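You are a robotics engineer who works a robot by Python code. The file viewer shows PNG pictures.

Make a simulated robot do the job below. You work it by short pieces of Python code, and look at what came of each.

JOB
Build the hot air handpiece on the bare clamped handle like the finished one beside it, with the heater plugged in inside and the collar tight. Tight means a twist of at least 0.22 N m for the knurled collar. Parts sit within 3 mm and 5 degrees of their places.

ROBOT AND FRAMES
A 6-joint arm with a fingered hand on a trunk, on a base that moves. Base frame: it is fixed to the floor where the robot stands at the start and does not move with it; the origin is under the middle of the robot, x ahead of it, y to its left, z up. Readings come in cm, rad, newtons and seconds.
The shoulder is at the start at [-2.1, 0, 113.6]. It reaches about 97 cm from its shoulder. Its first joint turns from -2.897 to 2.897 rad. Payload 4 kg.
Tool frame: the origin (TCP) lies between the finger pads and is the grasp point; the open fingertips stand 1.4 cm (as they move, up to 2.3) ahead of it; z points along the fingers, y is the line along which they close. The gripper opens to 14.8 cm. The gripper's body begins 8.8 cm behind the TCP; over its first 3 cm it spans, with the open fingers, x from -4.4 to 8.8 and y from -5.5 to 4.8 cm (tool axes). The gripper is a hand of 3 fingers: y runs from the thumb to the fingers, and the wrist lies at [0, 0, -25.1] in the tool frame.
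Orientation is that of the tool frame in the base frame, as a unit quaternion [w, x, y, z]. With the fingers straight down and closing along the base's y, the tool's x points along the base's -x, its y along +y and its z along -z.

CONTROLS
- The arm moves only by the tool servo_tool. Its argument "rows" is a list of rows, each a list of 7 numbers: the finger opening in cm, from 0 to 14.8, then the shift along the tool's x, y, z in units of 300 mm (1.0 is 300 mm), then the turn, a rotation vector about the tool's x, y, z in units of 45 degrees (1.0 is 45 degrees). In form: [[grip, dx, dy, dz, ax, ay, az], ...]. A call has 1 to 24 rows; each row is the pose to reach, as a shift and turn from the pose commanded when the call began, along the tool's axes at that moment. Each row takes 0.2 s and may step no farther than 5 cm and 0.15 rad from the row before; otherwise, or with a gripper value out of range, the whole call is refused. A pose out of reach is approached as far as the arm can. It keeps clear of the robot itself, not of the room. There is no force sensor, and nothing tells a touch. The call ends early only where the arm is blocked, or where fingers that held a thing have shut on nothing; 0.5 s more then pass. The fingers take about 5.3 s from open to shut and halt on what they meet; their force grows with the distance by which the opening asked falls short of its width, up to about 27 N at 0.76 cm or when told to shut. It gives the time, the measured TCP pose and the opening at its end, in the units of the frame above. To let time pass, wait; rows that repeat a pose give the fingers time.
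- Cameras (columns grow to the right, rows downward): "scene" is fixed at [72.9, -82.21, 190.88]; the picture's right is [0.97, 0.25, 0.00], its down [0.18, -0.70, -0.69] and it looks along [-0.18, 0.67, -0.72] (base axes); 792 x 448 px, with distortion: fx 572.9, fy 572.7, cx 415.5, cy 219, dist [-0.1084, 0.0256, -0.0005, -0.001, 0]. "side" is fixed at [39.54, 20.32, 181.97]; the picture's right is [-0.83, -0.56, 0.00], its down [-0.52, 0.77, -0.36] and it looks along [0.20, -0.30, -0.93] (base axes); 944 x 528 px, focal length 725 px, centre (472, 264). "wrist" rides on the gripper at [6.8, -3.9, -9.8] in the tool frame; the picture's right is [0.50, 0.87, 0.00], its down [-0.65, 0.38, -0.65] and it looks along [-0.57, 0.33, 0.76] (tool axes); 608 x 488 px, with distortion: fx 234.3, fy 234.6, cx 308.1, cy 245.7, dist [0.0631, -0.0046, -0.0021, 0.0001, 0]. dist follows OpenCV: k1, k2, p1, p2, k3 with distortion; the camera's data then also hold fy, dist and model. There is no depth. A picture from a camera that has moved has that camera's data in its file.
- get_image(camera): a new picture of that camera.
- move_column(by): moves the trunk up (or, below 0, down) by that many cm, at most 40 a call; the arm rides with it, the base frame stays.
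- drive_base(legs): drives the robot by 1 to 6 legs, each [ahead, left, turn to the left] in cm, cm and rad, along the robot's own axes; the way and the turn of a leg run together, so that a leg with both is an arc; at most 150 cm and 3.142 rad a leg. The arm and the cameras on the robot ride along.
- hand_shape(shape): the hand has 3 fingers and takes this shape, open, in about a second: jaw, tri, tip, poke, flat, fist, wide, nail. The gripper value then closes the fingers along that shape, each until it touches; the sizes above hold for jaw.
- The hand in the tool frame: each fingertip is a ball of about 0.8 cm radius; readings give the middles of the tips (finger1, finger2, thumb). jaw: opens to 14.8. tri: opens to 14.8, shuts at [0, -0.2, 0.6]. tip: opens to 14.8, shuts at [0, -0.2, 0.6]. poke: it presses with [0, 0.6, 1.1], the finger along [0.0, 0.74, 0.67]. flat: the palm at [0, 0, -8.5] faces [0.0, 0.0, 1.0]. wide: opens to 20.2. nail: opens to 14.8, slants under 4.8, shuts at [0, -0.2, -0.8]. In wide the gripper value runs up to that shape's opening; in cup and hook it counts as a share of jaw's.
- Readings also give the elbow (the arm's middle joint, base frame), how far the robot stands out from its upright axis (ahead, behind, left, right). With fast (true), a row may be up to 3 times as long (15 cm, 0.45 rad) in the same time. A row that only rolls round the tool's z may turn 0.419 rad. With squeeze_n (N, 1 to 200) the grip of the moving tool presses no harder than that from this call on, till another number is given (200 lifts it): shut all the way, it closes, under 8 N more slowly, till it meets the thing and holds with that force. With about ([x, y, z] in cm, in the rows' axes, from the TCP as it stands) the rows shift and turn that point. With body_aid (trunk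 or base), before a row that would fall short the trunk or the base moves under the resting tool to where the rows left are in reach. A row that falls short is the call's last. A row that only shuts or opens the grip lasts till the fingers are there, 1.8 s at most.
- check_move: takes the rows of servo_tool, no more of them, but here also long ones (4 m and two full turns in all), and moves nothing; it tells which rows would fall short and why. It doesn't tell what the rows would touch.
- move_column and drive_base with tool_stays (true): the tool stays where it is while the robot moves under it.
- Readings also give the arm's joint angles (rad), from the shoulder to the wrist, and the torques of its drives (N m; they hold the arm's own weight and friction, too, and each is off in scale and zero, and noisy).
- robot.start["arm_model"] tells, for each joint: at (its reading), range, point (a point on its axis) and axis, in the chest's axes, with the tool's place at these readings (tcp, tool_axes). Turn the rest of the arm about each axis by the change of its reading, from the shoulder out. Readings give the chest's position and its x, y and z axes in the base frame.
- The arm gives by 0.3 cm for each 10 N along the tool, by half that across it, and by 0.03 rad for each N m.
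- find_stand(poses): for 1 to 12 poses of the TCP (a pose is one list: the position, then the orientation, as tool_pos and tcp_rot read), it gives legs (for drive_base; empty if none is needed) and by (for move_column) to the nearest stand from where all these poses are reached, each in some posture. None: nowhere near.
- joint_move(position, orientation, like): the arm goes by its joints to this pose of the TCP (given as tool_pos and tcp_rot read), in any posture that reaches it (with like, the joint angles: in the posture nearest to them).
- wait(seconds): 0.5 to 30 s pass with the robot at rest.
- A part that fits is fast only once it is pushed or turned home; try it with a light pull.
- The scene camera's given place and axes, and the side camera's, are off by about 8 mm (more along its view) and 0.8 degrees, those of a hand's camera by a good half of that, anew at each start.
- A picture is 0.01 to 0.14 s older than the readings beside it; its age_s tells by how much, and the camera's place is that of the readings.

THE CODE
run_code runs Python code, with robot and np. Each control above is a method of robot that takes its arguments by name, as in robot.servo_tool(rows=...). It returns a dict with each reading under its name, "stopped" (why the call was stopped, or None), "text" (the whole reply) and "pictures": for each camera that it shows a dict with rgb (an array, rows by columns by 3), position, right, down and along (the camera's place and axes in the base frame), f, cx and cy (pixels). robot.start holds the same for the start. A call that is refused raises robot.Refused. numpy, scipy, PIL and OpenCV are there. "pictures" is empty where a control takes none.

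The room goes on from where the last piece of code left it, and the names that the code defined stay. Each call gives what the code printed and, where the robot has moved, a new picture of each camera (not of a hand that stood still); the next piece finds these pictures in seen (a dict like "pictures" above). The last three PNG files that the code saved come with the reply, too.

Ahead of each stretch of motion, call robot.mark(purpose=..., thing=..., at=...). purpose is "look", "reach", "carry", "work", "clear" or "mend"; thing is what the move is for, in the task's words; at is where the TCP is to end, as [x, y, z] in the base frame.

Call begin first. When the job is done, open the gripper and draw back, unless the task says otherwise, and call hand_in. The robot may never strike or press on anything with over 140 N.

Request:
begin()

```text
The code runs in /workdir/runs/start0.
clock: 0.0
tool_pos: [30.1, -28.37, 117.03]
tcp_rot: [-0.001, 0.0, 1.0, -0.001]
opening: 14.78
shape: jaw
fingertips: [[7.11, 4.08, 0.63], [-7.11, 4.09, 0.63], [0.03, -8.13, 0.59]]
joint angles: [0.784, 0.056, 0.0, 1.77, 0.091, 1.23, -2.381]
joint torques: [0.68, -10.58, -0.05, -6.94, 0.05, -0.01, 0.1]
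elbow: [6.47, -4.37, 150.18]
trunk travel left (down, up): [-28.5, 3.2]
robot x, y, heading: [0.03, -0.2, 0.003]
stands out: [38.4, 27.0, 34.9, 37.5]
chest position: [-5.05, -0.14, 114.02]
chest axes: [[0.9927, 0.0, -0.1207], [0.0, 1.0, 0.0], [0.1207, 0.0, 0.9927]]
at 0 s; pictures: scene, wrist, side
```

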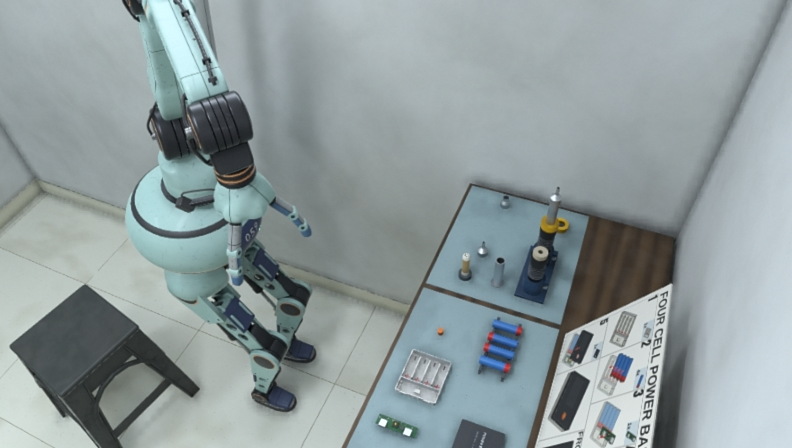

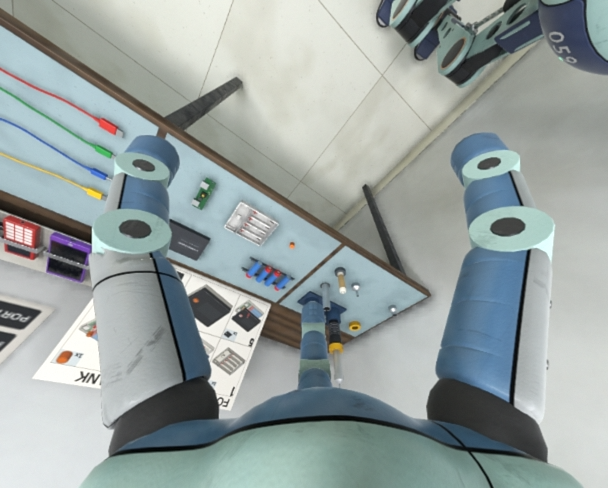

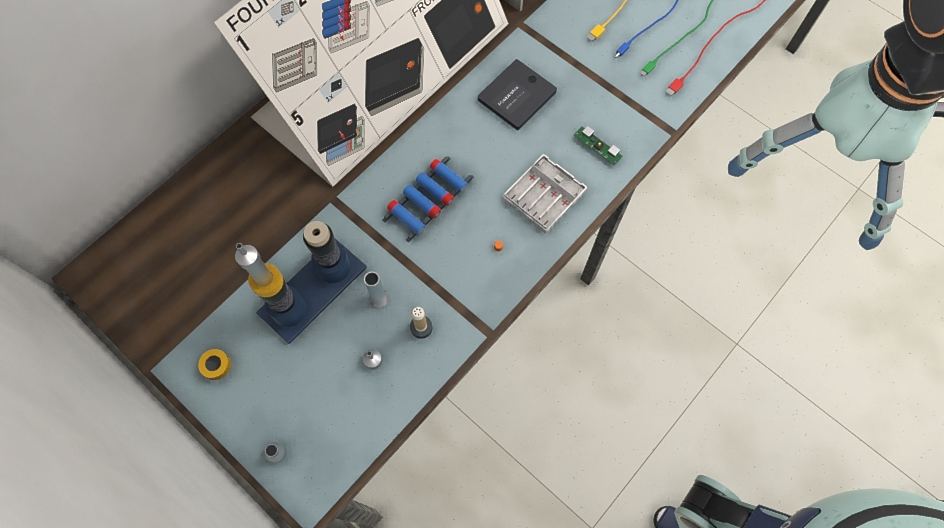

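```python
import cv2, json
from PIL import Image
S=robot.start
print({k:v for k,v in S.items() if k not in('pictures','text')})
for c,p in S['pictures'].items():
    print(c,{k:(v if k!='rgb' else v.shape) for k,v in p.items()})
def crop(p,box,s,name):
    im=Image.fromarray(p['rgb']).crop(box)
    im=im.resize((im.width*s,im.height*s),Image.BICUBIC); im.save(name)
crop(S['pictures']['side'],(180,200,460,480),4,'a.png')
crop(S['pictures']['scene'],(440,170,600,320),7,'b.png')
crop(S['pictures']['wrist'],(280,250,430,400),7,'c.png')
```

```text
{'stopped': None, 'clock': 0.0, 'tool_pos': [30.1, -28.37, 117.03], 'tcp_rot': [-0.001, 0.0, 1.0, -0.001], 'opening': 14.78, 'shape': 'jaw', 'fingertips': [[7.11, 4.08, 0.63], [-7.11, 4.09, 0.63], [0.03, -8.13, 0.59]], 'joint angles': [0.784, 0.056, 0.0, 1.77, 0.091, 1.23, -2.381], 'joint torques': [0.68, -10.58, -0.05, -6.94, 0.05, -0.01, 0.1], 'elbow': [6.47, -4.37, 150.18], 'trunk travel left (down, up)': [-28.5, 3.2], 'robot x, y, heading': [0.03, -0.2, 0.003], 'stands out': [38.4, 27.0, 34.9, 37.5], 'chest position': [-5.05, -0.14, 114.02], 'chest axes': [[0.9927, 0.0, -0.1207], [0.0, 1.0, 0.0], [0.1207, 0.0, 0.9927]], 'arm_model': {'at': [0.78348, 0.05533, 0.0, 1.77046, 0.09093, 1.23081, -2.38115], 'range': [[-2.86234, 2.86234], [-1.46608, 2.05949], [0.0, 0.0], [0.03491, 2.56563], [-2.86234, 2.86234], [-2.00713, 2.00713], [-3.00197, 3.00197]], 'point': [[3.0, 0.0, -16.75], [3.0, 0.0, 0.0], [3.44, -0.44, 11.21], [7.15, -4.14, 37.17], [15.42, -12.37, 38.06], [31.53, -28.42, 32.14], [32.38, -28.42, 25.19]], 'axis': [[0.0, 0.0, -1.0], [0.7058, 0.7084, 0.0], [0.0, 0.0, 0.0], [0.7058, 0.7084, 0.0], [0.6856, -0.683, -0.2521], [0.7191, 0.6894, 0.0879], [0.1214, 0.0, -0.9926]], 'slides': [False, False, False, False, False, False, False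], 'tcp': [34.57, -28.42, 7.26], 'tool_axes': [[-0.9926, -0.0002, -0.1214], [-0.0001, 1.0, -0.0001], [0.1214, 0.0, -0.9926]]}}
scene {'position': array([ 72.9 , -82.21, 190.88]), 'right': array([0.9674, 0.2532, 0.    ]), 'down': array([ 0.1824, -0.6968, -0.6937]), 'along': array([-0.1757,  0.6711, -0.7202]), 'f': 572.9, 'cx': 415.5, 'cy': 219.0, 'fy': 572.7, 'dist': array([-0.1084,  0.0256, -0.0005, -0.001 ,  0.    ]), 'model': 'radial', 'age_s': 0.11, 'rgb': (448, 792, 3)}
wrist {'position': array([ 23.26, -32.38, 126.89]), 'right': array([-4.996e-01,  8.662e-01, -7.000e-04]), 'down': array([0.6549, 0.3782, 0.6543]), 'along': array([ 0.567 ,  0.3265, -0.7562]), 'f': 234.3, 'cx': 308.1, 'cy': 245.7, 'fy': 234.6, 'dist': array([ 0.0631, -0.0046, -0.0021,  0.0001,  0.    ]), 'model': 'radial', 'age_s': 0.11, 'rgb': (488, 608, 3)}
side {'position': array([ 39.54,  20.32, 181.97]), 'right': array([-0.8294, -0.5586,  0.    ]), 'down': array([-0.5213,  0.7741, -0.3591]), 'along': array([ 0.2006, -0.2978, -0.9333]), 'f': 725.3, 'cx': 472.0, 'cy': 264.0, 'age_s': 0.118, 'rgb': (528, 944, 3)}
at 0 s; pictures: a.png, b.png, c.png
```

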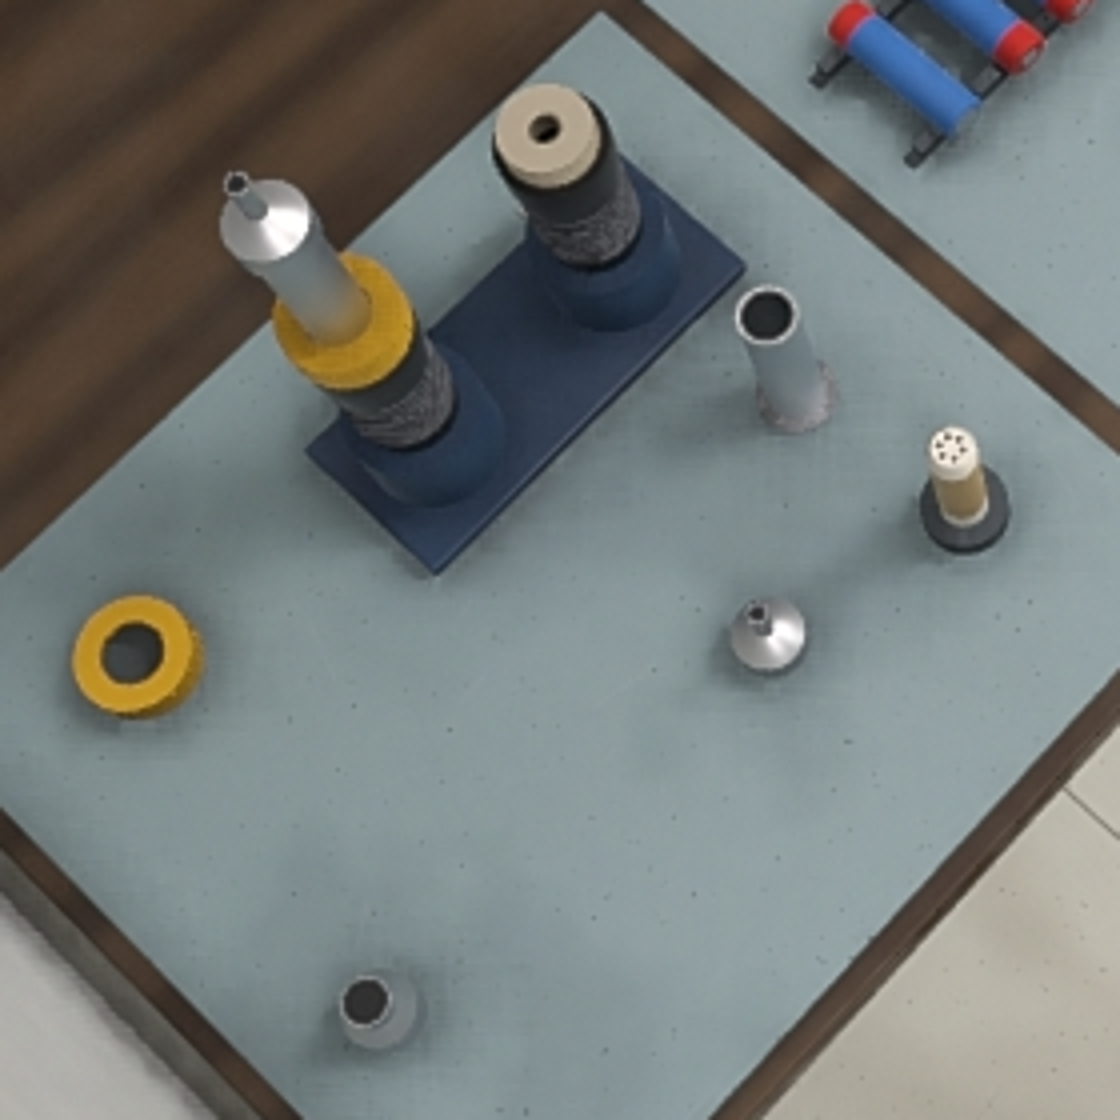

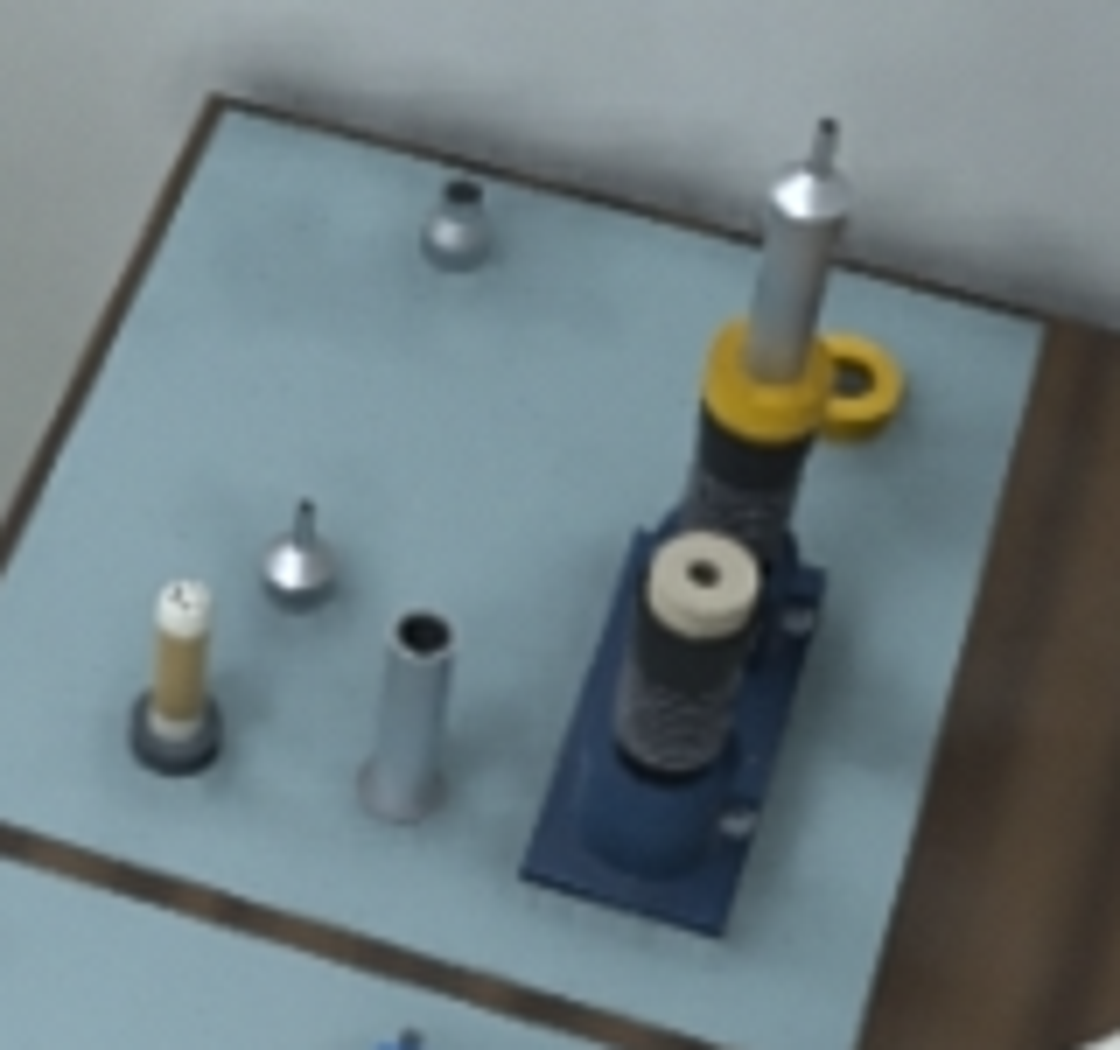

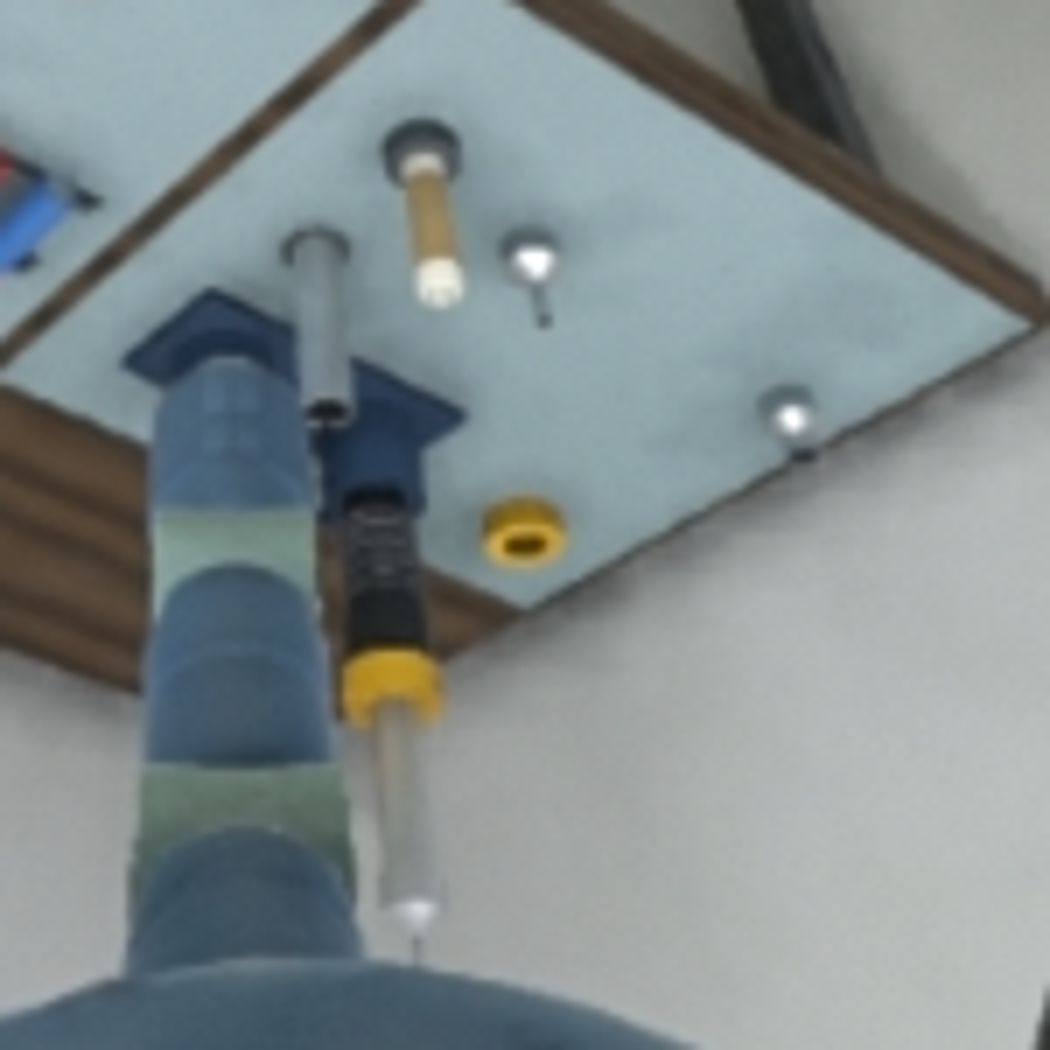

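```python
from scipy.spatial.transform import Rotation as Rot
from scipy.optimize import least_squares
def camR(p):
    R=np.array([p['right'],p['down'],p['along']],float)
    u,s,vt=np.linalg.svd(R); return u@vt
def KD(p):
    return np.array([[p['f'],0,p['cx']],[0,p.get('fy',p['f']),p['cy']],[0,0,1.]]), np.array(p.get('dist',np.zeros(5)),float)
def ray(p,uv):
    K,D=KD(p)
    n=cv2.undistortPointsIter(np.array([[uv]],float),K,D,None,None,(3,50,1e-10))[0,0]
    d=camR(p).T@np.array([n[0],n[1],1]); return np.array(p['position'],float),d/np.linalg.norm(d)
def proj(p,X):
    K,D=KD(p); X=np.atleast_2d(np.array(X,float))
    Y=(X-p['position'])@camR(p).T
    return cv2.projectPoints(Y,np.zeros(3),np.zeros(3),K,D)[0][:,0].squeeze()
def tri(obs):
    A=np.zeros((3,3));b=np.zeros(3)
    for p,uv in obs:
        o,d=ray(p,uv);M=np.eye(3)-np.outer(d,d);A+=M;b+=M@o
    X=np.linalg.solve(A,b)
    return X,[np.round(proj(p,X)-uv,1) for p,uv in obs]
def atz(p,uv,z):
    o,d=ray(p,uv);return o+d*(z-o[2])/d[2]
P0=S['pictures']
def A_(x,y):return np.array([180+x/4-.5,200+y/4-.5])
def B_(x,y):return np.array([440+x/7-.5,170+y/7-.5])
def C_(x,y):return np.array([280+x/7-.5,250+y/7-.5])
pts={'socket':(A_(544,128),B_(703,572),None),
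'modeltip':(A_(237,183),B_(828,124),None),
'barreltop':(A_(767,314),B_(423,634),C_(326,411)),
'heatertop':(A_(952,447),B_(183,597),C_(440,292)),
'nozzletip':(A_(757,612),B_(306,507),C_(545,321)),
'decoytip':(A_(365,1000),B_(463,191),C_(803,455)),
'collartop':(A_(133,653),B_(848,377),C_(524,543)),
'platecorner':(A_(745,265),B_(521,876),C_(213,289)),
'matcorner':(np.array([487.5,335]),np.array([426.5,283]),np.array([346,245.5])),
'matcorner2':(np.array([151,371.5]),B_(1045,325),C_(525,608)),
'matcorner3':(A_(602,13),np.array([559,323]),C_(0,378)),
'orange':(np.array([497.5,244]),np.array([440.5,330]),np.array([292,245])),
}
for k,(a,b,c) in pts.items():
    print(k,*tri([(P0['side'],a),(P0['scene'],b)]))
    if c is not None: print('   3:',*tri([(P0['side'],a),(P0['scene'],b),(P0['wrist'],c)]))
crop(P0['side'],(220,205,380,355),7,'a.png')
crop(P0['side'],(345,260,445,380),9,'b.png')
```

```text
socket [77.54546061  1.15582822 98.00743628] [array([-8.2, -3.1]), array([-4.9,  1.3])]
modeltip [ 78.638671     9.69238161 109.15530516] [array([-10.1,  -3.9]), array([-5.1,  1.8])]
barreltop [69.51239938  1.10663099 92.84030676] [array([-7.2, -2.5]), array([-4.4,  0.9])]
   3: [69.64231399  0.91434713 90.27405653] [array([-4.4,  2.5]), array([-5.1,  8.9]), array([2.7, 6.5])]
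heatertop [61.8469539   1.29358791 92.28419607] [array([-6.3, -2.1]), array([-3.8,  0.6])]
   3: [61.82936595  1.04684684 89.67686089] [array([-3.6,  2.4]), array([-4.8,  8.7]), array([3.2, 6.8])]
nozzletip [64.70759708  8.8254901  89.18923124] [array([-7. , -2.3]), array([-4. ,  0.7])]
   3: [64.75419278  8.82869146 86.2309106 ] [array([-4.2,  3. ]), array([-4.8,  8.9]), array([2.9, 6.6])]
decoytip [67.54732049 25.65071785 88.99637177] [array([-8.1, -2.5]), array([-4.,  1.])]
   3: [67.81264864 26.29181353 85.28450507] [array([-5.1,  4.1]), array([-4.1,  9.7]), array([3.4, 6.8])]
collartop [82.09695802 21.40984063 87.05148895] [array([-9.8, -3.3]), array([-5.1,  1.6])]
   3: [82.65591073 21.86448775 83.62045235] [array([-6.4,  3.1]), array([-5.1, 10. ]), array([2.5, 6.1])]
platecorner [73.9415256  -1.64182822 85.00299815] [array([-7.2, -2.6]), array([-4.7,  0.9])]
   3: [74.02547573 -1.82290788 82.38603545] [array([-4.3,  2.6]), array([-5.8,  8.4]), array([1.9, 5.8])]
matcorner [53.75673152 -2.91706341 84.62502226] [array([-6.9, -2.1]), array([-4.3,  0.3])]
   3: [53.40437342 -3.1684978  82.24325349] [array([-4.1,  2.3]), array([-6.1,  7. ]), array([2. , 6.3])]
matcorner2 [88.99240063 27.04967037 85.73807164] [array([-11.3,  -3.7]), array([-5.6,  2.1])]
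   3: [89.77149097 27.65516127 82.24703572] [array([-7.7,  2.4]), array([-5.3, 10.2]), array([2.5, 5.8])]
matcorner3 [84.65646904 -6.77549806 84.69216433] [array([-7.8, -3. ]), array([-5.4,  1.3])]
   3: [84.91203286 -7.0405784  82.18635627] [array([-4.8,  2.1]), array([-6.4,  8.8]), array([1.7, 5.5])]
orange [ 59.93559732 -14.96336741  85.12401613] [array([-6.2, -1.9]), array([-4.3,  0.4])]
   3: [ 59.64205963 -15.47101259  82.97414006] [array([-3. ,  2.1]), array([-6.4,  7.4]), array([2.3, 6.6])]
at 0 s; pictures: a.png, b.png
```

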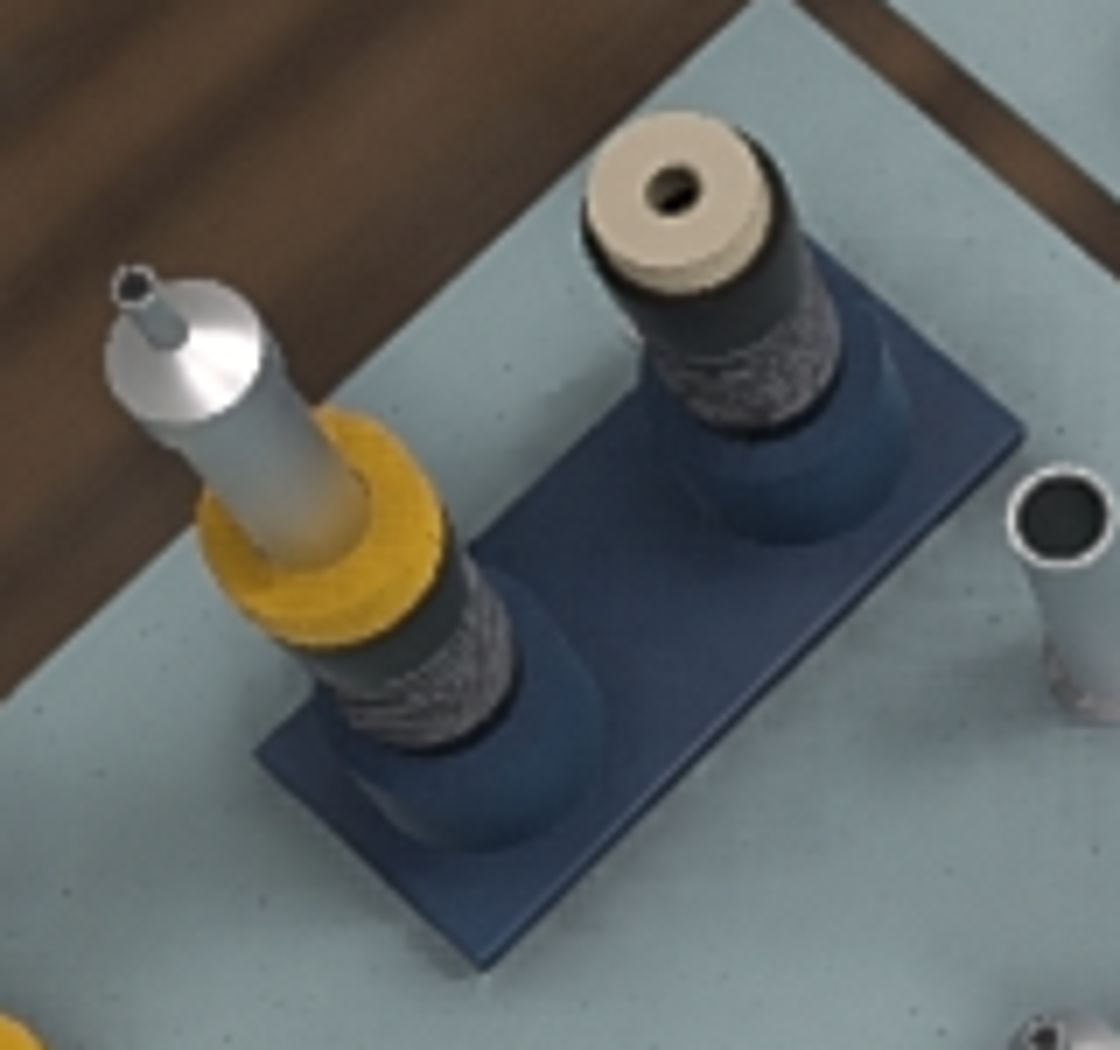

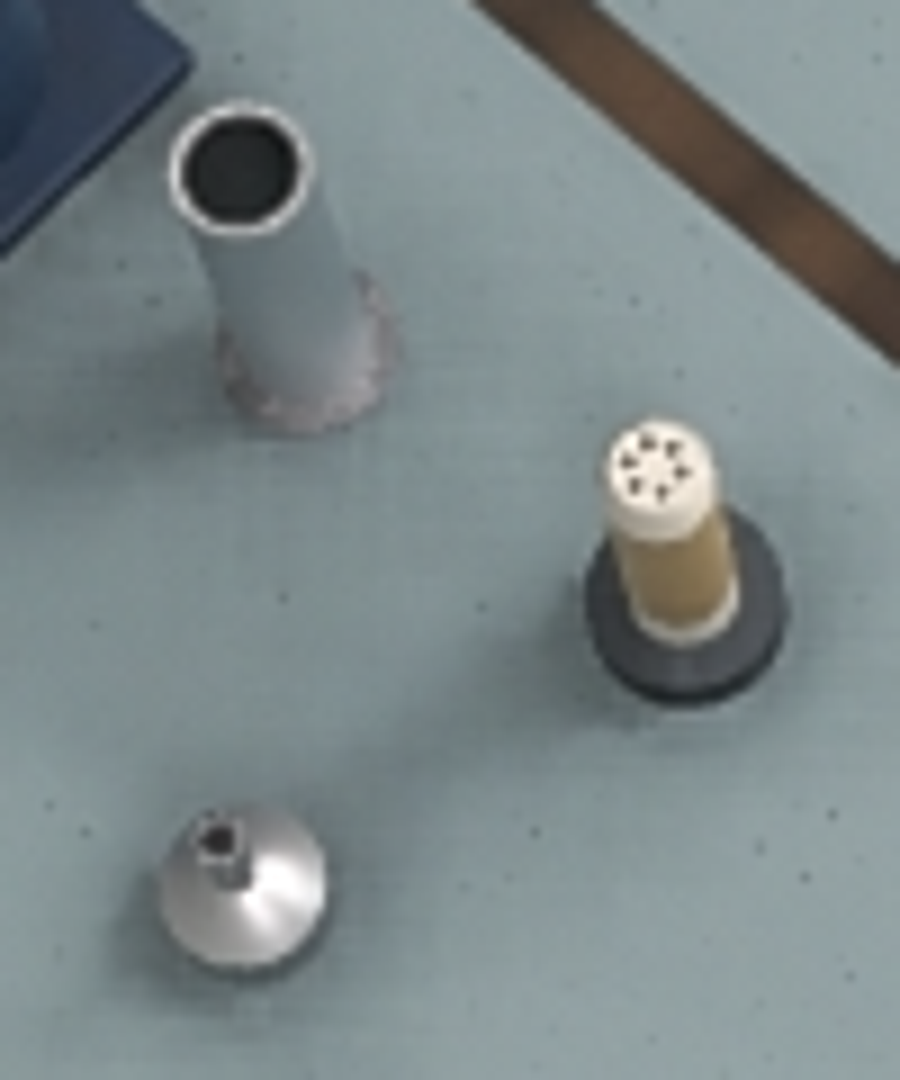

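```python
def q2R(q): return Rot.from_quat([q[1],q[2],q[3],q[0]]).as_matrix()
def R2q(R):
    q=Rot.from_matrix(R).as_quat(); return [float(q[3]),float(q[0]),float(q[1]),float(q[2])]
def tips(r): return np.array(r['tool_pos'])+np.array(r['fingertips'])@q2R(r['tcp_rot']).T
def crop(p,box,s,name,marks=(),lines=()):
    im=Image.fromarray(p['rgb']).crop(box)
    im=np.array(im.resize((im.width*s,im.height*s),Image.BICUBIC))
    T=lambda uv:(int(round((uv[0]+.5-box[0])*s)),int(round((uv[1]+.5-box[1])*s)))
    for uv in marks: cv2.drawMarker(im,T(uv),(255,0,0),cv2.MARKER_CROSS,10,1)
    for L in lines: cv2.polylines(im,[np.array([T(u) for u in L],np.int32)],False,(255,0,0),1,cv2.LINE_AA)
    if name: Image.fromarray(im).save(name)
    return im
T0=tips(S);print(T0)
crop(P0['side'],(710,40,944,270),4,'a.png',proj(P0['side'],T0))
crop(P0['scene'],(190,140,340,300),6,'b.png',proj(P0['scene'],T0))
crop(P0['wrist'],(0,0,608,488),2,'c.png',proj(P0['wrist'],T0))
def Rdown(yaw): return Rot.from_euler('z',yaw).as_matrix()@np.diag([-1.,1,-1])
qd=R2q(Rdown(0))
poses=[[77.5,1,96]+qd,[77.5,1,115]+qd,[82,21.5,85]+qd,[62,1,90]+qd,[65,9,85]+qd,[82,21.5,112]+qd]
print(robot.find_stand(poses=poses)['text'])
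```

```text
[[ 22.98874606 -24.29125394 116.40606251]
 [ 37.2087176  -24.2812824  116.37760256]
 [ 30.06883632 -36.50116368 116.45632233]]
legs: [[37.5, -7.5, 0.0]]
by: 0.0
at 0 s; pictures: scene, wrist, side, a.png, b.png, c.png
```

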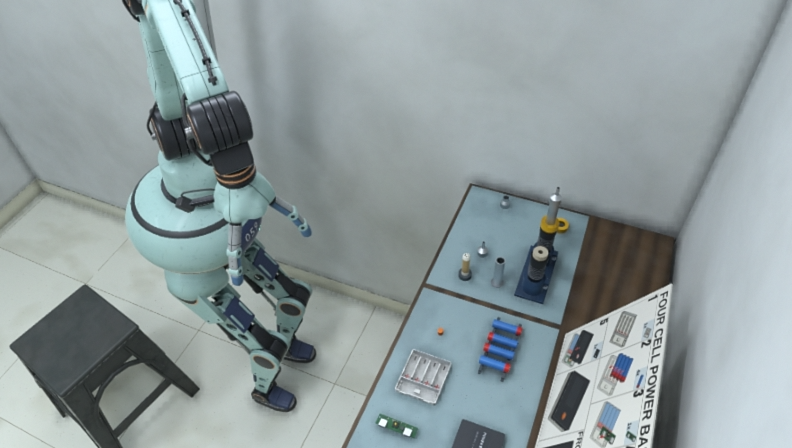

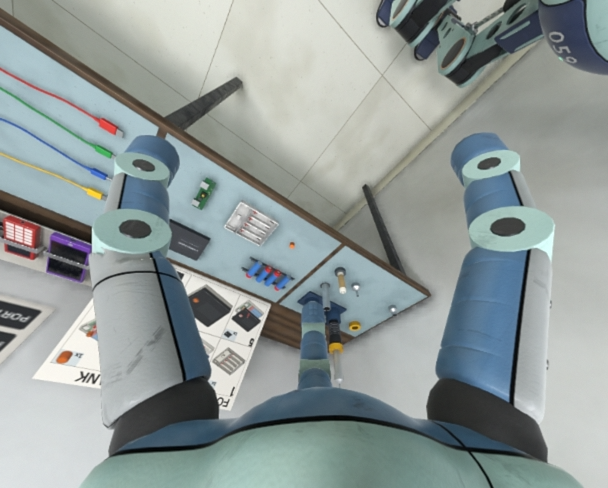

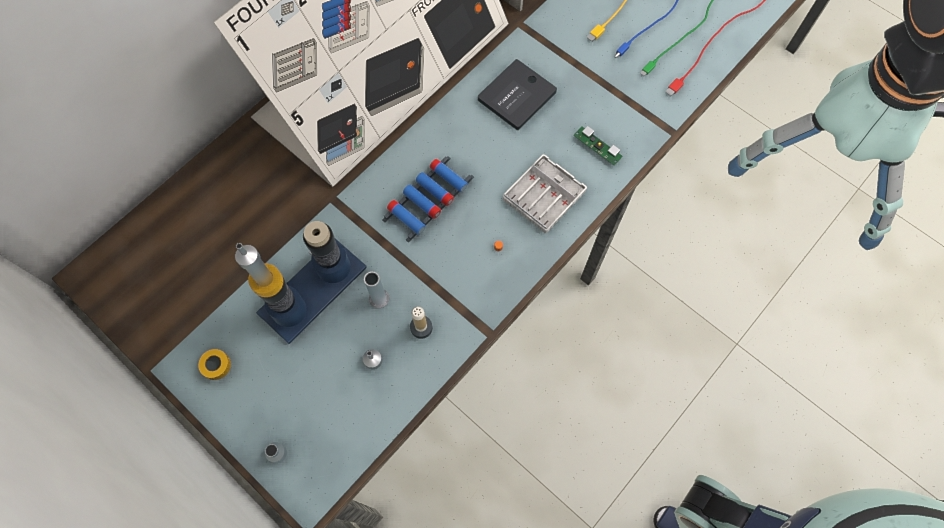

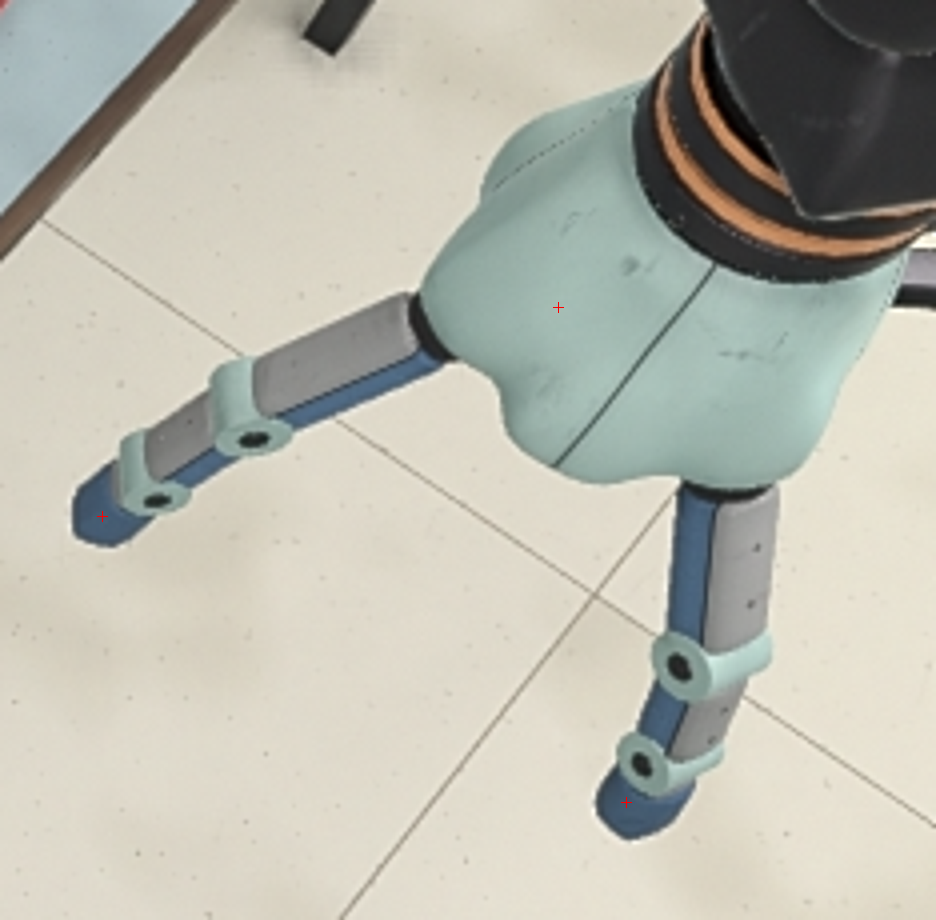

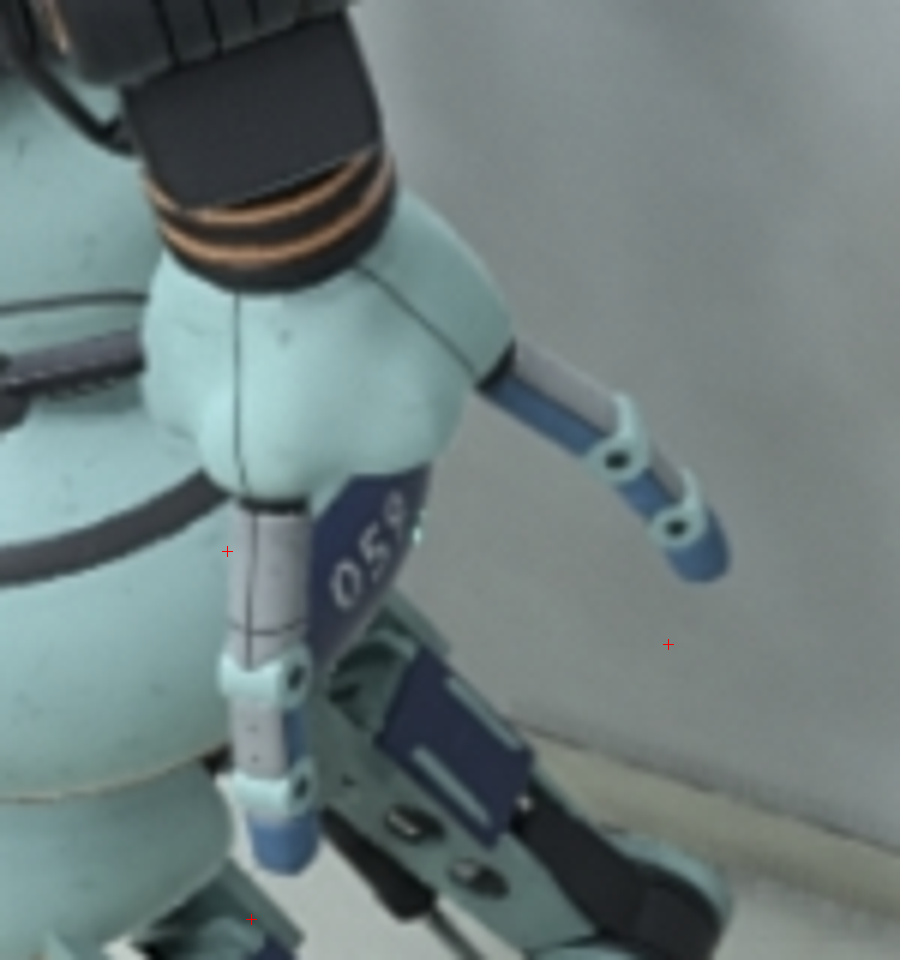

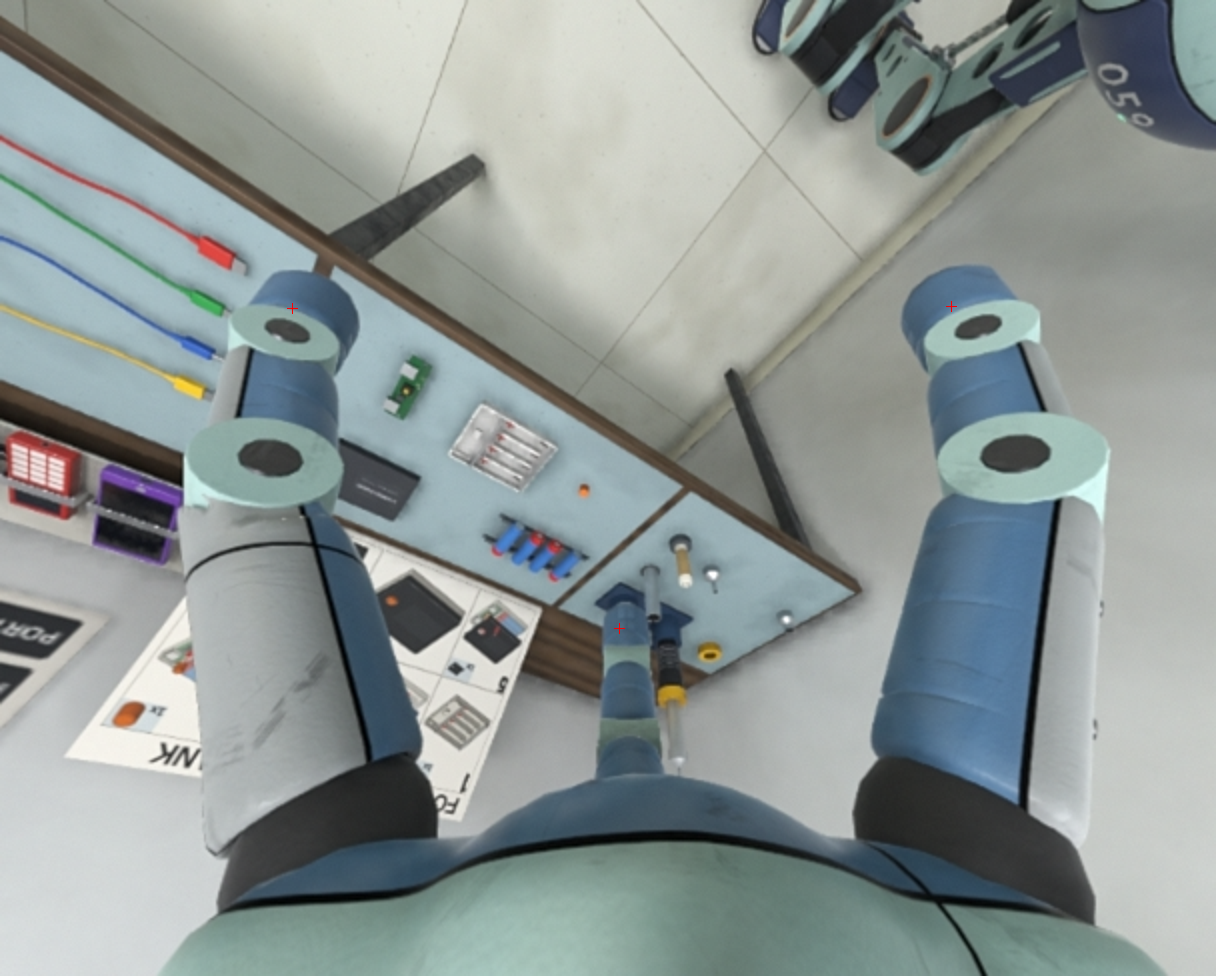

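```python
# ---- bundle adjustment
def corr(p,x,r=None):
    q=dict(p);R=camR(p)
    Rn=Rot.from_rotvec(x[3:6]).as_matrix()@R
    q['position']=np.array(p['position'])+R.T@x[:3]
    q['right'],q['down'],q['along']=Rn
    return q
OBS={}
for k,(a,b,c) in pts.items():
    OBS[k]=[('side',P0['side'],a,.5),('scene',P0['scene'],b,.5)]+([('wrist',P0['wrist'],c,.5)] if c is not None else [])
OBS['floor1']=[('side',P0['side'],np.array([710+594/4-.5,40+595/4-.5]),.5)]
del OBS['floor1']
OBS['floor2']=[('side',P0['side'],np.array([737.5,343.5]),1.),('wrist',P0['wrist'],np.array([237,-1]),300.)]
del OBS['floor2']
for uv in [(858,188.2),(737.5,343.5),(592,282),(792,52)]: print('side floor',atz(P0['side'],uv,0))
for uv in [(382,75.5),(300.5,180.5),(239,82),(366,186),(430,129),(340,228)]: print('wrist floor',atz(P0['wrist'],uv,0))
for uv in [(334,382),(362,335)]: print('scene floor',atz(P0['scene'],uv,0))
FIX=[('scene',P0['scene'],T0[1],np.array([190+697/6-.5,140+553/6-.5]),1.),('scene',P0['scene'],T0[2],np.array([190+285/6-.5,140+843/6-.5]),1.),
('side',P0['side'],T0[1],np.array([710+105/4-.5,40+514/4-.5]),1.5),('side',P0['side'],T0[0],np.array([710+634/4-.5,40+803/4-.5]),1.5)]
def bundle(OBS,FIX,extra=None,verbose=True):
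    names=list(OBS);X0=np.array([tri([(p,uv) for c,p,uv,s in OBS[k]])[0] for k in names])
    ci={'side':0,'scene':6,'wrist':12}
    sig=np.array([.6,.6,1,.01,.01,.01]*2+[.35,.35,.5,.006,.006,.006])
    def res(v):
        X=dict(zip(names,v[18:].reshape(-1,3)));r=[v[:18]/sig];cache={}
        def C(c,p):
            if id(p) not in cache: cache[id(p)]=corr(p,v[ci[c]:ci[c]+6])
            return cache[id(p)]
        for k in names:
            for c,p,uv,s in OBS[k]: r.append((proj(C(c,p),X[k])-uv)/s)
        for c,p,Xf,uv,s in FIX: r.append((proj(C(c,p),Xf)-uv)/s)
        if extra: r.append(extra(X))
        return np.concatenate(r)
    o=least_squares(res,np.r_[np.zeros(18),X0.ravel()],x_scale='jac')
    cov=np.linalg.inv(o.jac.T@o.jac);sd=np.sqrt(np.diag(cov))
    X=dict(zip(names,o.x[18:].reshape(-1,3)));CAL={c:o.x[i:i+6] for c,i in ci.items()}
    if verbose:
        print('cost',o.cost,len(o.fun))
        for c in CAL: print(c,np.round(CAL[c],4))
        for i,k in enumerate(names): print(k,np.round(X[k],2),np.round(sd[18+3*i:21+3*i],2),[np.round(proj(corr(p,CAL[c]),X[k])-uv,1).tolist() for c,p,uv,s in OBS[k]])
    return X,CAL
ex=lambda X:np.array([X['matcorner'][2]-X['matcorner2'][2],X['matcorner'][2]-X['matcorner3'][2]])/.03
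X,CAL=bundle(OBS,FIX,ex)
AM=S['arm_model']
def fk(q,r):
    p=np.array(AM['tcp']);R=np.array(AM['tool_axes']).T
    for i in [6,5,4,3,1,0]:
        M=Rot.from_rotvec(np.array(AM['axis'][i])*(q[i]-AM['at'][i])).as_matrix();c=np.array(AM['point'][i])
        p=c+M@(p-c);R=M@R
    C=np.array(r['chest axes']).T
    return np.array(r['chest position'])+C@p,C@R
idx=[0,1,3,4,5,6]
def ik(p,R,r,q0=None):
    q0=np.array(r['joint angles'] if q0 is None else q0,float)
    def f(v):
        q=q0.copy();q[idx]=v;a,B=fk(q,r);return np.r_[a-p,30*Rot.from_matrix(B@R.T).as_rotvec()]
    rg=np.array(AM['range'])[idx].copy();rg[-1]=[-9,9]
    o=least_squares(f,np.clip(q0[idx],rg[:,0]+1e-3,rg[:,1]-1e-3),bounds=(rg[:,0],rg[:,1]))
    q=q0.copy();q[idx]=o.x;return q,np.linalg.norm(o.fun)
print(fk(S['joint angles'],S))
for dx in (22,26,30):
    r=dict(S);r['chest position']=np.array(S['chest position'])+[dx,0,0]
    for p in [[77.5,1,96],[77.5,1,115],[82,21.5,84],[82,21.5,100],[62,1,90],[65,9,85],[80,12,112]]:
        q,e=ik(np.array(p),Rdown(0),r);print(dx,p,np.round(q,2),round(e,2))
```

```text
side floor [   1.68868102 -117.00603268    0.        ]
side floor [  9.57699755 -57.77937569   0.        ]
side floor [ 49.28084453 -51.33843954   0.        ]
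side floor [ 3.66939147e+01 -1.48952639e+02  2.84217094e-14]
wrist floor [18.89729457  1.6961403   0.        ]
wrist floor [77.75222414 -6.08899954  0.        ]
wrist floor [ 51.75584168 -50.92985502   0.        ]
wrist floor [6.17738060e+01 2.86839888e+01 1.42108547e-14]
wrist floor [23.25856928 36.4642494   0.        ]
wrist floor [94.11857144 33.10439752  0.        ]
scene floor [18.48836087  7.87842526  0.        ]
scene floor [22.09434773 29.77076379  0.        ]
cost 15.395149894422591 96
side [ 3.626e-01 -1.990e-01  1.131e-01  3.000e-03  5.400e-03  2.000e-04]
scene [-0.162   0.6964  0.2576  0.0205  0.0066 -0.0145]
wrist [-0.3076  0.1019 -0.3367  0.0033 -0.0008  0.0009]
socket [78.16  0.19 94.18] [0.35 0.32 0.31] [[0.0, 0.0], [0.1, -0.0]]
modeltip [ 79.38   8.98 105.51] [0.36 0.34 0.27] [[-0.1, -0.0], [-0.2, 0.1]]
barreltop [69.92  0.14 88.77] [0.31 0.31 0.34] [[0.1, -0.1], [0.2, -0.0], [0.2, -0.1]]
heatertop [62.06  0.32 88.12] [0.27 0.29 0.34] [[0.2, -0.0], [0.4, 0.2], [0.4, 0.1]]
nozzletip [65.02  8.15 84.57] [0.31 0.35 0.38] [[0.1, 0.1], [0.2, 0.1], [0.0, 0.2]]
decoytip [68.13 25.81 83.51] [0.36 0.47 0.43] [[0.3, 0.2], [0.5, 0.3], [0.1, 0.4]]
collartop [83.07 21.29 81.86] [0.45 0.48 0.45] [[0.0, 0.0], [0.0, 0.1], [0.1, 0.1]]
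platecorner [74.4  -2.66 80.7 ] [0.35 0.33 0.41] [[0.0, 0.1], [0.1, -0.2], [-0.4, -0.1]]
matcorner [53.53 -3.96 80.45] [0.24 0.28 0.41] [[-0.6, 0.0], [-1.0, -0.5], [-0.8, -0.2]]
matcorner2 [90.18 27.16 80.44] [0.5  0.54 0.41] [[-0.2, -0.3], [-0.3, -0.2], [0.3, -0.1]]
matcorner3 [85.4  -7.94 80.45] [0.42 0.35 0.41] [[-0.1, 0.1], [0.1, 0.0], [-0.1, -0.5]]
orange [ 59.92 -16.39  81.22] [0.26 0.25 0.38] [[-0.0, 0.0], [-0.1, 0.1], [0.0, 0.2]]
(array([ 30.15611977, -28.60313802, 117.04308156]), array([[-1.00000646e+00,  5.96601732e-04,  1.16418161e-03],
       [ 5.07359317e-04,  9.99999684e-01, -4.57575752e-04],
       [-1.16441377e-03, -5.44009400e-04, -1.00000647e+00]]))
22 [77.5, 1, 96] [-0.02  0.61  0.    1.49 -0.    0.92 -1.55] 0.0
22 [77.5, 1, 115] [-0.02  0.43  0.    1.22 -0.    1.36 -1.55] 0.0
22 [82, 21.5, 84] [-0.33  1.02  0.    1.07 -0.05  0.95 -1.21] 0.0
22 [82, 21.5, 100] [-0.34  0.8   0.    1.01 -0.04  1.22 -1.21] 0.0
22 [62, 1, 90] [-0.03  0.42  0.    2.11 -0.01  0.49 -1.54] 0.0
22 [65, 9, 85] [-0.2   0.6   0.    1.97 -0.05  0.46 -1.32] 0.0
22 [80, 12, 112] [-0.21  0.57  0.    1.09 -0.03  1.37 -1.36] 0.0
26 [77.5, 1, 96] [-0.02  0.52  0.    1.67 -0.    0.84 -1.55] 0.0
26 [77.5, 1, 115] [-0.02  0.32  0.    1.41 -0.    1.29 -1.55] 0.0
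26 [82, 21.5, 84] [-0.36  0.91  0.    1.29 -0.06  0.82 -1.18] 0.0
26 [82, 21.5, 100] [-0.37  0.68  0.    1.24 -0.05  1.11 -1.18] 0.0
26 [62, 1, 90] [-0.03  0.36  0.    2.25 -0.01  0.42 -1.53] 0.0
26 [65, 9, 85] [-0.22  0.54  0.    2.11 -0.07  0.37 -1.29] 0.0
26 [80, 12, 112] [-0.23  0.44  0.    1.3  -0.03  1.28 -1.34] 0.0
30 [77.5, 1, 96] [-0.02  0.43  0.    1.82 -0.    0.76 -1.54] 0.0
30 [77.5, 1, 115] [-0.02  0.21  0.    1.58 -0.    1.24 -1.55] 0.0
30 [82, 21.5, 84] [-0.38  0.83  0.    1.48 -0.07  0.72 -1.14] 0.0
30 [82, 21.5, 100] [-0.39  0.58  0.    1.43 -0.05  1.02 -1.15] 0.0
30 [62, 1, 90] [-0.03  0.3   0.    2.37 -0.01  0.35 -1.53] 0.0
30 [65, 9, 85] [-0.24  0.5   0.    2.24 -0.1   0.29 -1.24] 0.0
30 [80, 12, 112] [-0.24  0.33  0.    1.48 -0.03  1.21 -1.32] 0.0
at 0 s; pictures: none, as the robot has not moved
```

```python
LOG=[];PIC=[]
def show(r):
    R=q2R(r['tcp_rot']);yaw=np.degrees(np.arctan2(-R[0,1],R[1,1]))
    print('t',r['clock'],'pos',r['tool_pos'],'yaw %.1f'%yaw,'zax',np.round(R[:2,2],4),'open',r['opening'],'stop',r['stopped'])
    print('   q',r['joint angles'],'tau',r['joint torques']);print('   tips',r['fingertips'],'chest',r['chest position'],r['robot x, y, heading'])
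def snap():
    d={}
    for c in('side','scene','wrist'):
        g=robot.get_image(camera=c);d[c]=g['pictures'][c]
    d['r']=LOG[-1];PIC.append(d);print('PIC',len(PIC)-1);return d
robot.mark(purpose='reach',thing='heater',at=[62.06,0.32,87.6])
r=robot.drive_base(legs=[[26,-6,0]]);LOG.append(r);show(r);print(r['text'])
d=snap()
```

```text
t 2.2 pos [56.07, -34.43, 117.1] yaw 0.0 zax [-0.002 -0.002] open 14.78 stop None
   q [0.784, 0.056, 0.0, 1.77, 0.091, 1.23, -2.381] tau [0.55, -10.52, -0.2, -6.59, -0.05, -0.04, 0.1]
   tips [[7.11, 4.08, 0.63], [-7.11, 4.09, 0.63], [0.03, -8.13, 0.59]] chest [20.96, -6.13, 114.07] [26.13, -5.98, -0.001]
clock: 2.2
tool_pos: [56.07, -34.43, 117.1]
tcp_rot: [-0.001, 0.0, 1.0, -0.001]
opening: 14.78
shape: jaw
fingertips: [[7.11, 4.08, 0.63], [-7.11, 4.09, 0.63], [0.03, -8.13, 0.59]]
joint angles: [0.784, 0.056, 0.0, 1.77, 0.091, 1.23, -2.381]
joint torques: [0.55, -10.52, -0.2, -6.59, -0.05, -0.04, 0.1]
elbow: [32.54, -10.29, 149.91]
trunk travel left (down, up): [-28.5, 3.2]
robot x, y, heading: [26.13, -5.98, -0.001]
stands out: [38.5, 27.0, 34.9, 37.5]
chest position: [20.96, -6.13, 114.07]
chest axes: [[0.9926, 0.0, -0.1213], [0.0, 1.0, 0.0001], [0.1213, -0.0001, 0.9926]]
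PIC 0
at 2 s; pictures: scene, wrist, side
```

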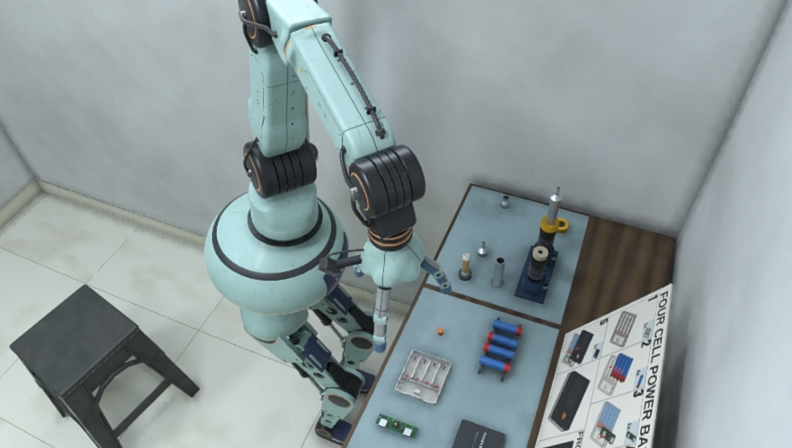

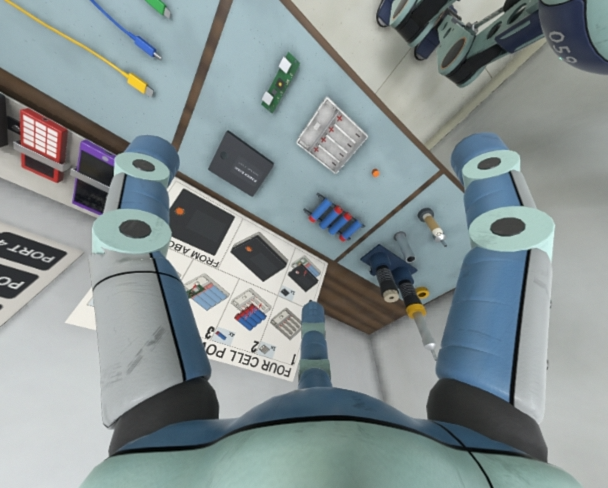

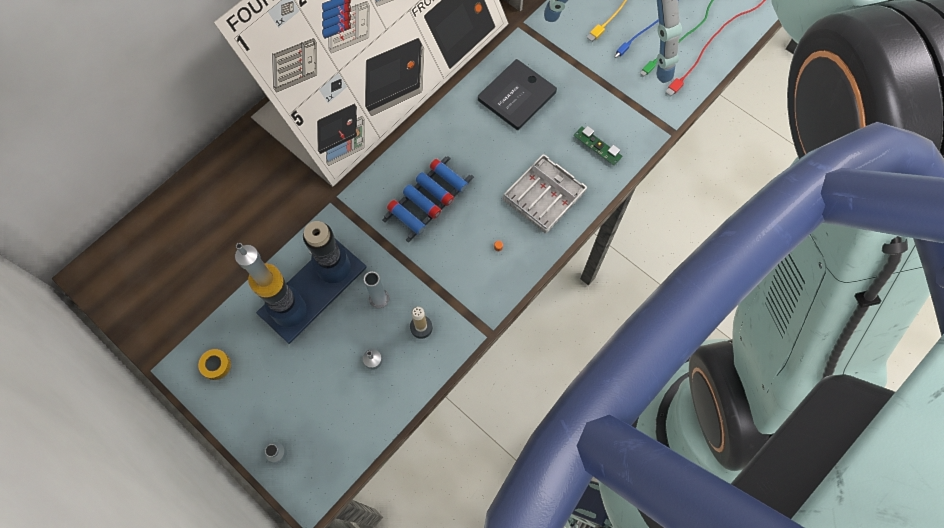

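```python
from scipy.spatial.transform import Slerp
from scipy.interpolate import BSpline
CMD={'p':np.array(r['tool_pos']),'R':q2R(r['tcp_rot']),'g':14.8}
def mkrows(poses,grips):
    p0,R0=CMD['p'],CMD['R'];rows=[]
    for (p,R),g in zip(poses,grips):
        rows.append([float(g)]+list(map(float,R0.T@(np.array(p)-p0)/30))+list(map(float,Rot.from_matrix(R0.T@R).as_rotvec()/(np.pi/4))))
    return rows
def send(poses,grips,quiet=False,**kw):
    rows=mkrows(poses,grips)
    r=robot.servo_tool(rows=rows,**kw);LOG.append(r)
    CMD.update(p=np.array(poses[-1][0],float),R=poses[-1][1],g=grips[-1])
    r['cmd']=dict(CMD)
    if not quiet or r['stopped']: show(r)
    print('   meas-cmd',np.round(np.array(r['tool_pos'])-CMD['p'],2),np.round(Rot.from_matrix(q2R(r['tcp_rot'])@CMD['R'].T).as_rotvec(),4))
    if r['stopped']: print(r['text'])
    return r
def plan(p,R=None,g=None,via=(),n=None,v=3.0):
    R=CMD['R'] if R is None else R;g=CMD['g'] if g is None else g
    C=np.array([CMD['p']]+[np.array(a,float) for a in via]+[np.array(p,float)])
    k=min(2,len(C)-1);kn=np.r_[[0]*k,np.linspace(0,1,len(C)-k+1),[1]*k]
    D=BSpline(kn,C,k)(np.linspace(0,1,400));L=np.r_[0,np.cumsum(np.linalg.norm(np.diff(D,axis=0),axis=1))]
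    ang=Rot.from_matrix(CMD['R'].T@R).magnitude()
    if n is None: n=int(min(24,max(2,np.ceil(L[-1]/v),np.ceil(ang/.09))))
    t=np.arange(1,n+1)/n;s=t*t*(3-2*t)*.8+.2*t
    sl=Slerp([0,1],Rot.from_matrix([CMD['R'],R]))
    poses=[(np.array([np.interp(a*L[-1],L,D[:,i]) for i in range(3)]) if L[-1]>1e-9 else C[-1],sl(min(a,1)).as_matrix()) for a in s]
    return poses,[g]*n
def go(p,R=None,g=None,via=(),n=None,v=3.0,**kw):
    return send(*plan(p,R,g,via,n,v),**kw)
YAW=np.radians(20)
pl=plan([62.06,0.32,94],Rdown(YAW),4.5,via=[[61.5,-2,108]],n=18)
print(robot.check_move(rows=mkrows(*pl))['text'])
r=send(*pl);d=snap()
```

```text
every row is in reach
fingertips at the last pose, as now bent (base frame): [[54.0, 1.8, 93.4], [67.3, 6.6, 93.4], [64.8, -7.3, 93.4]]
t 6.2 pos [62.15, 0.41, 93.99] yaw 20.1 zax [0.002  0.0003] open 4.38 stop None
   q [-0.169, 0.272, 0.0, 2.215, -0.04, 0.532, -1.719] tau [0.08, -12.94, -0.14, -4.07, 0.15, -0.06, 0.03]
   tips [[2.56, 1.49, 0.61], [-2.52, 1.56, 0.62], [-0.02, -3.12, 0.51]] chest [20.93, -6.12, 114.07] [26.17, -5.99, -0.001]
   meas-cmd [ 0.09  0.09 -0.01] [ 0.0003 -0.002   0.0026]
PIC 1
at 6 s; pictures: scene, wrist, side
```

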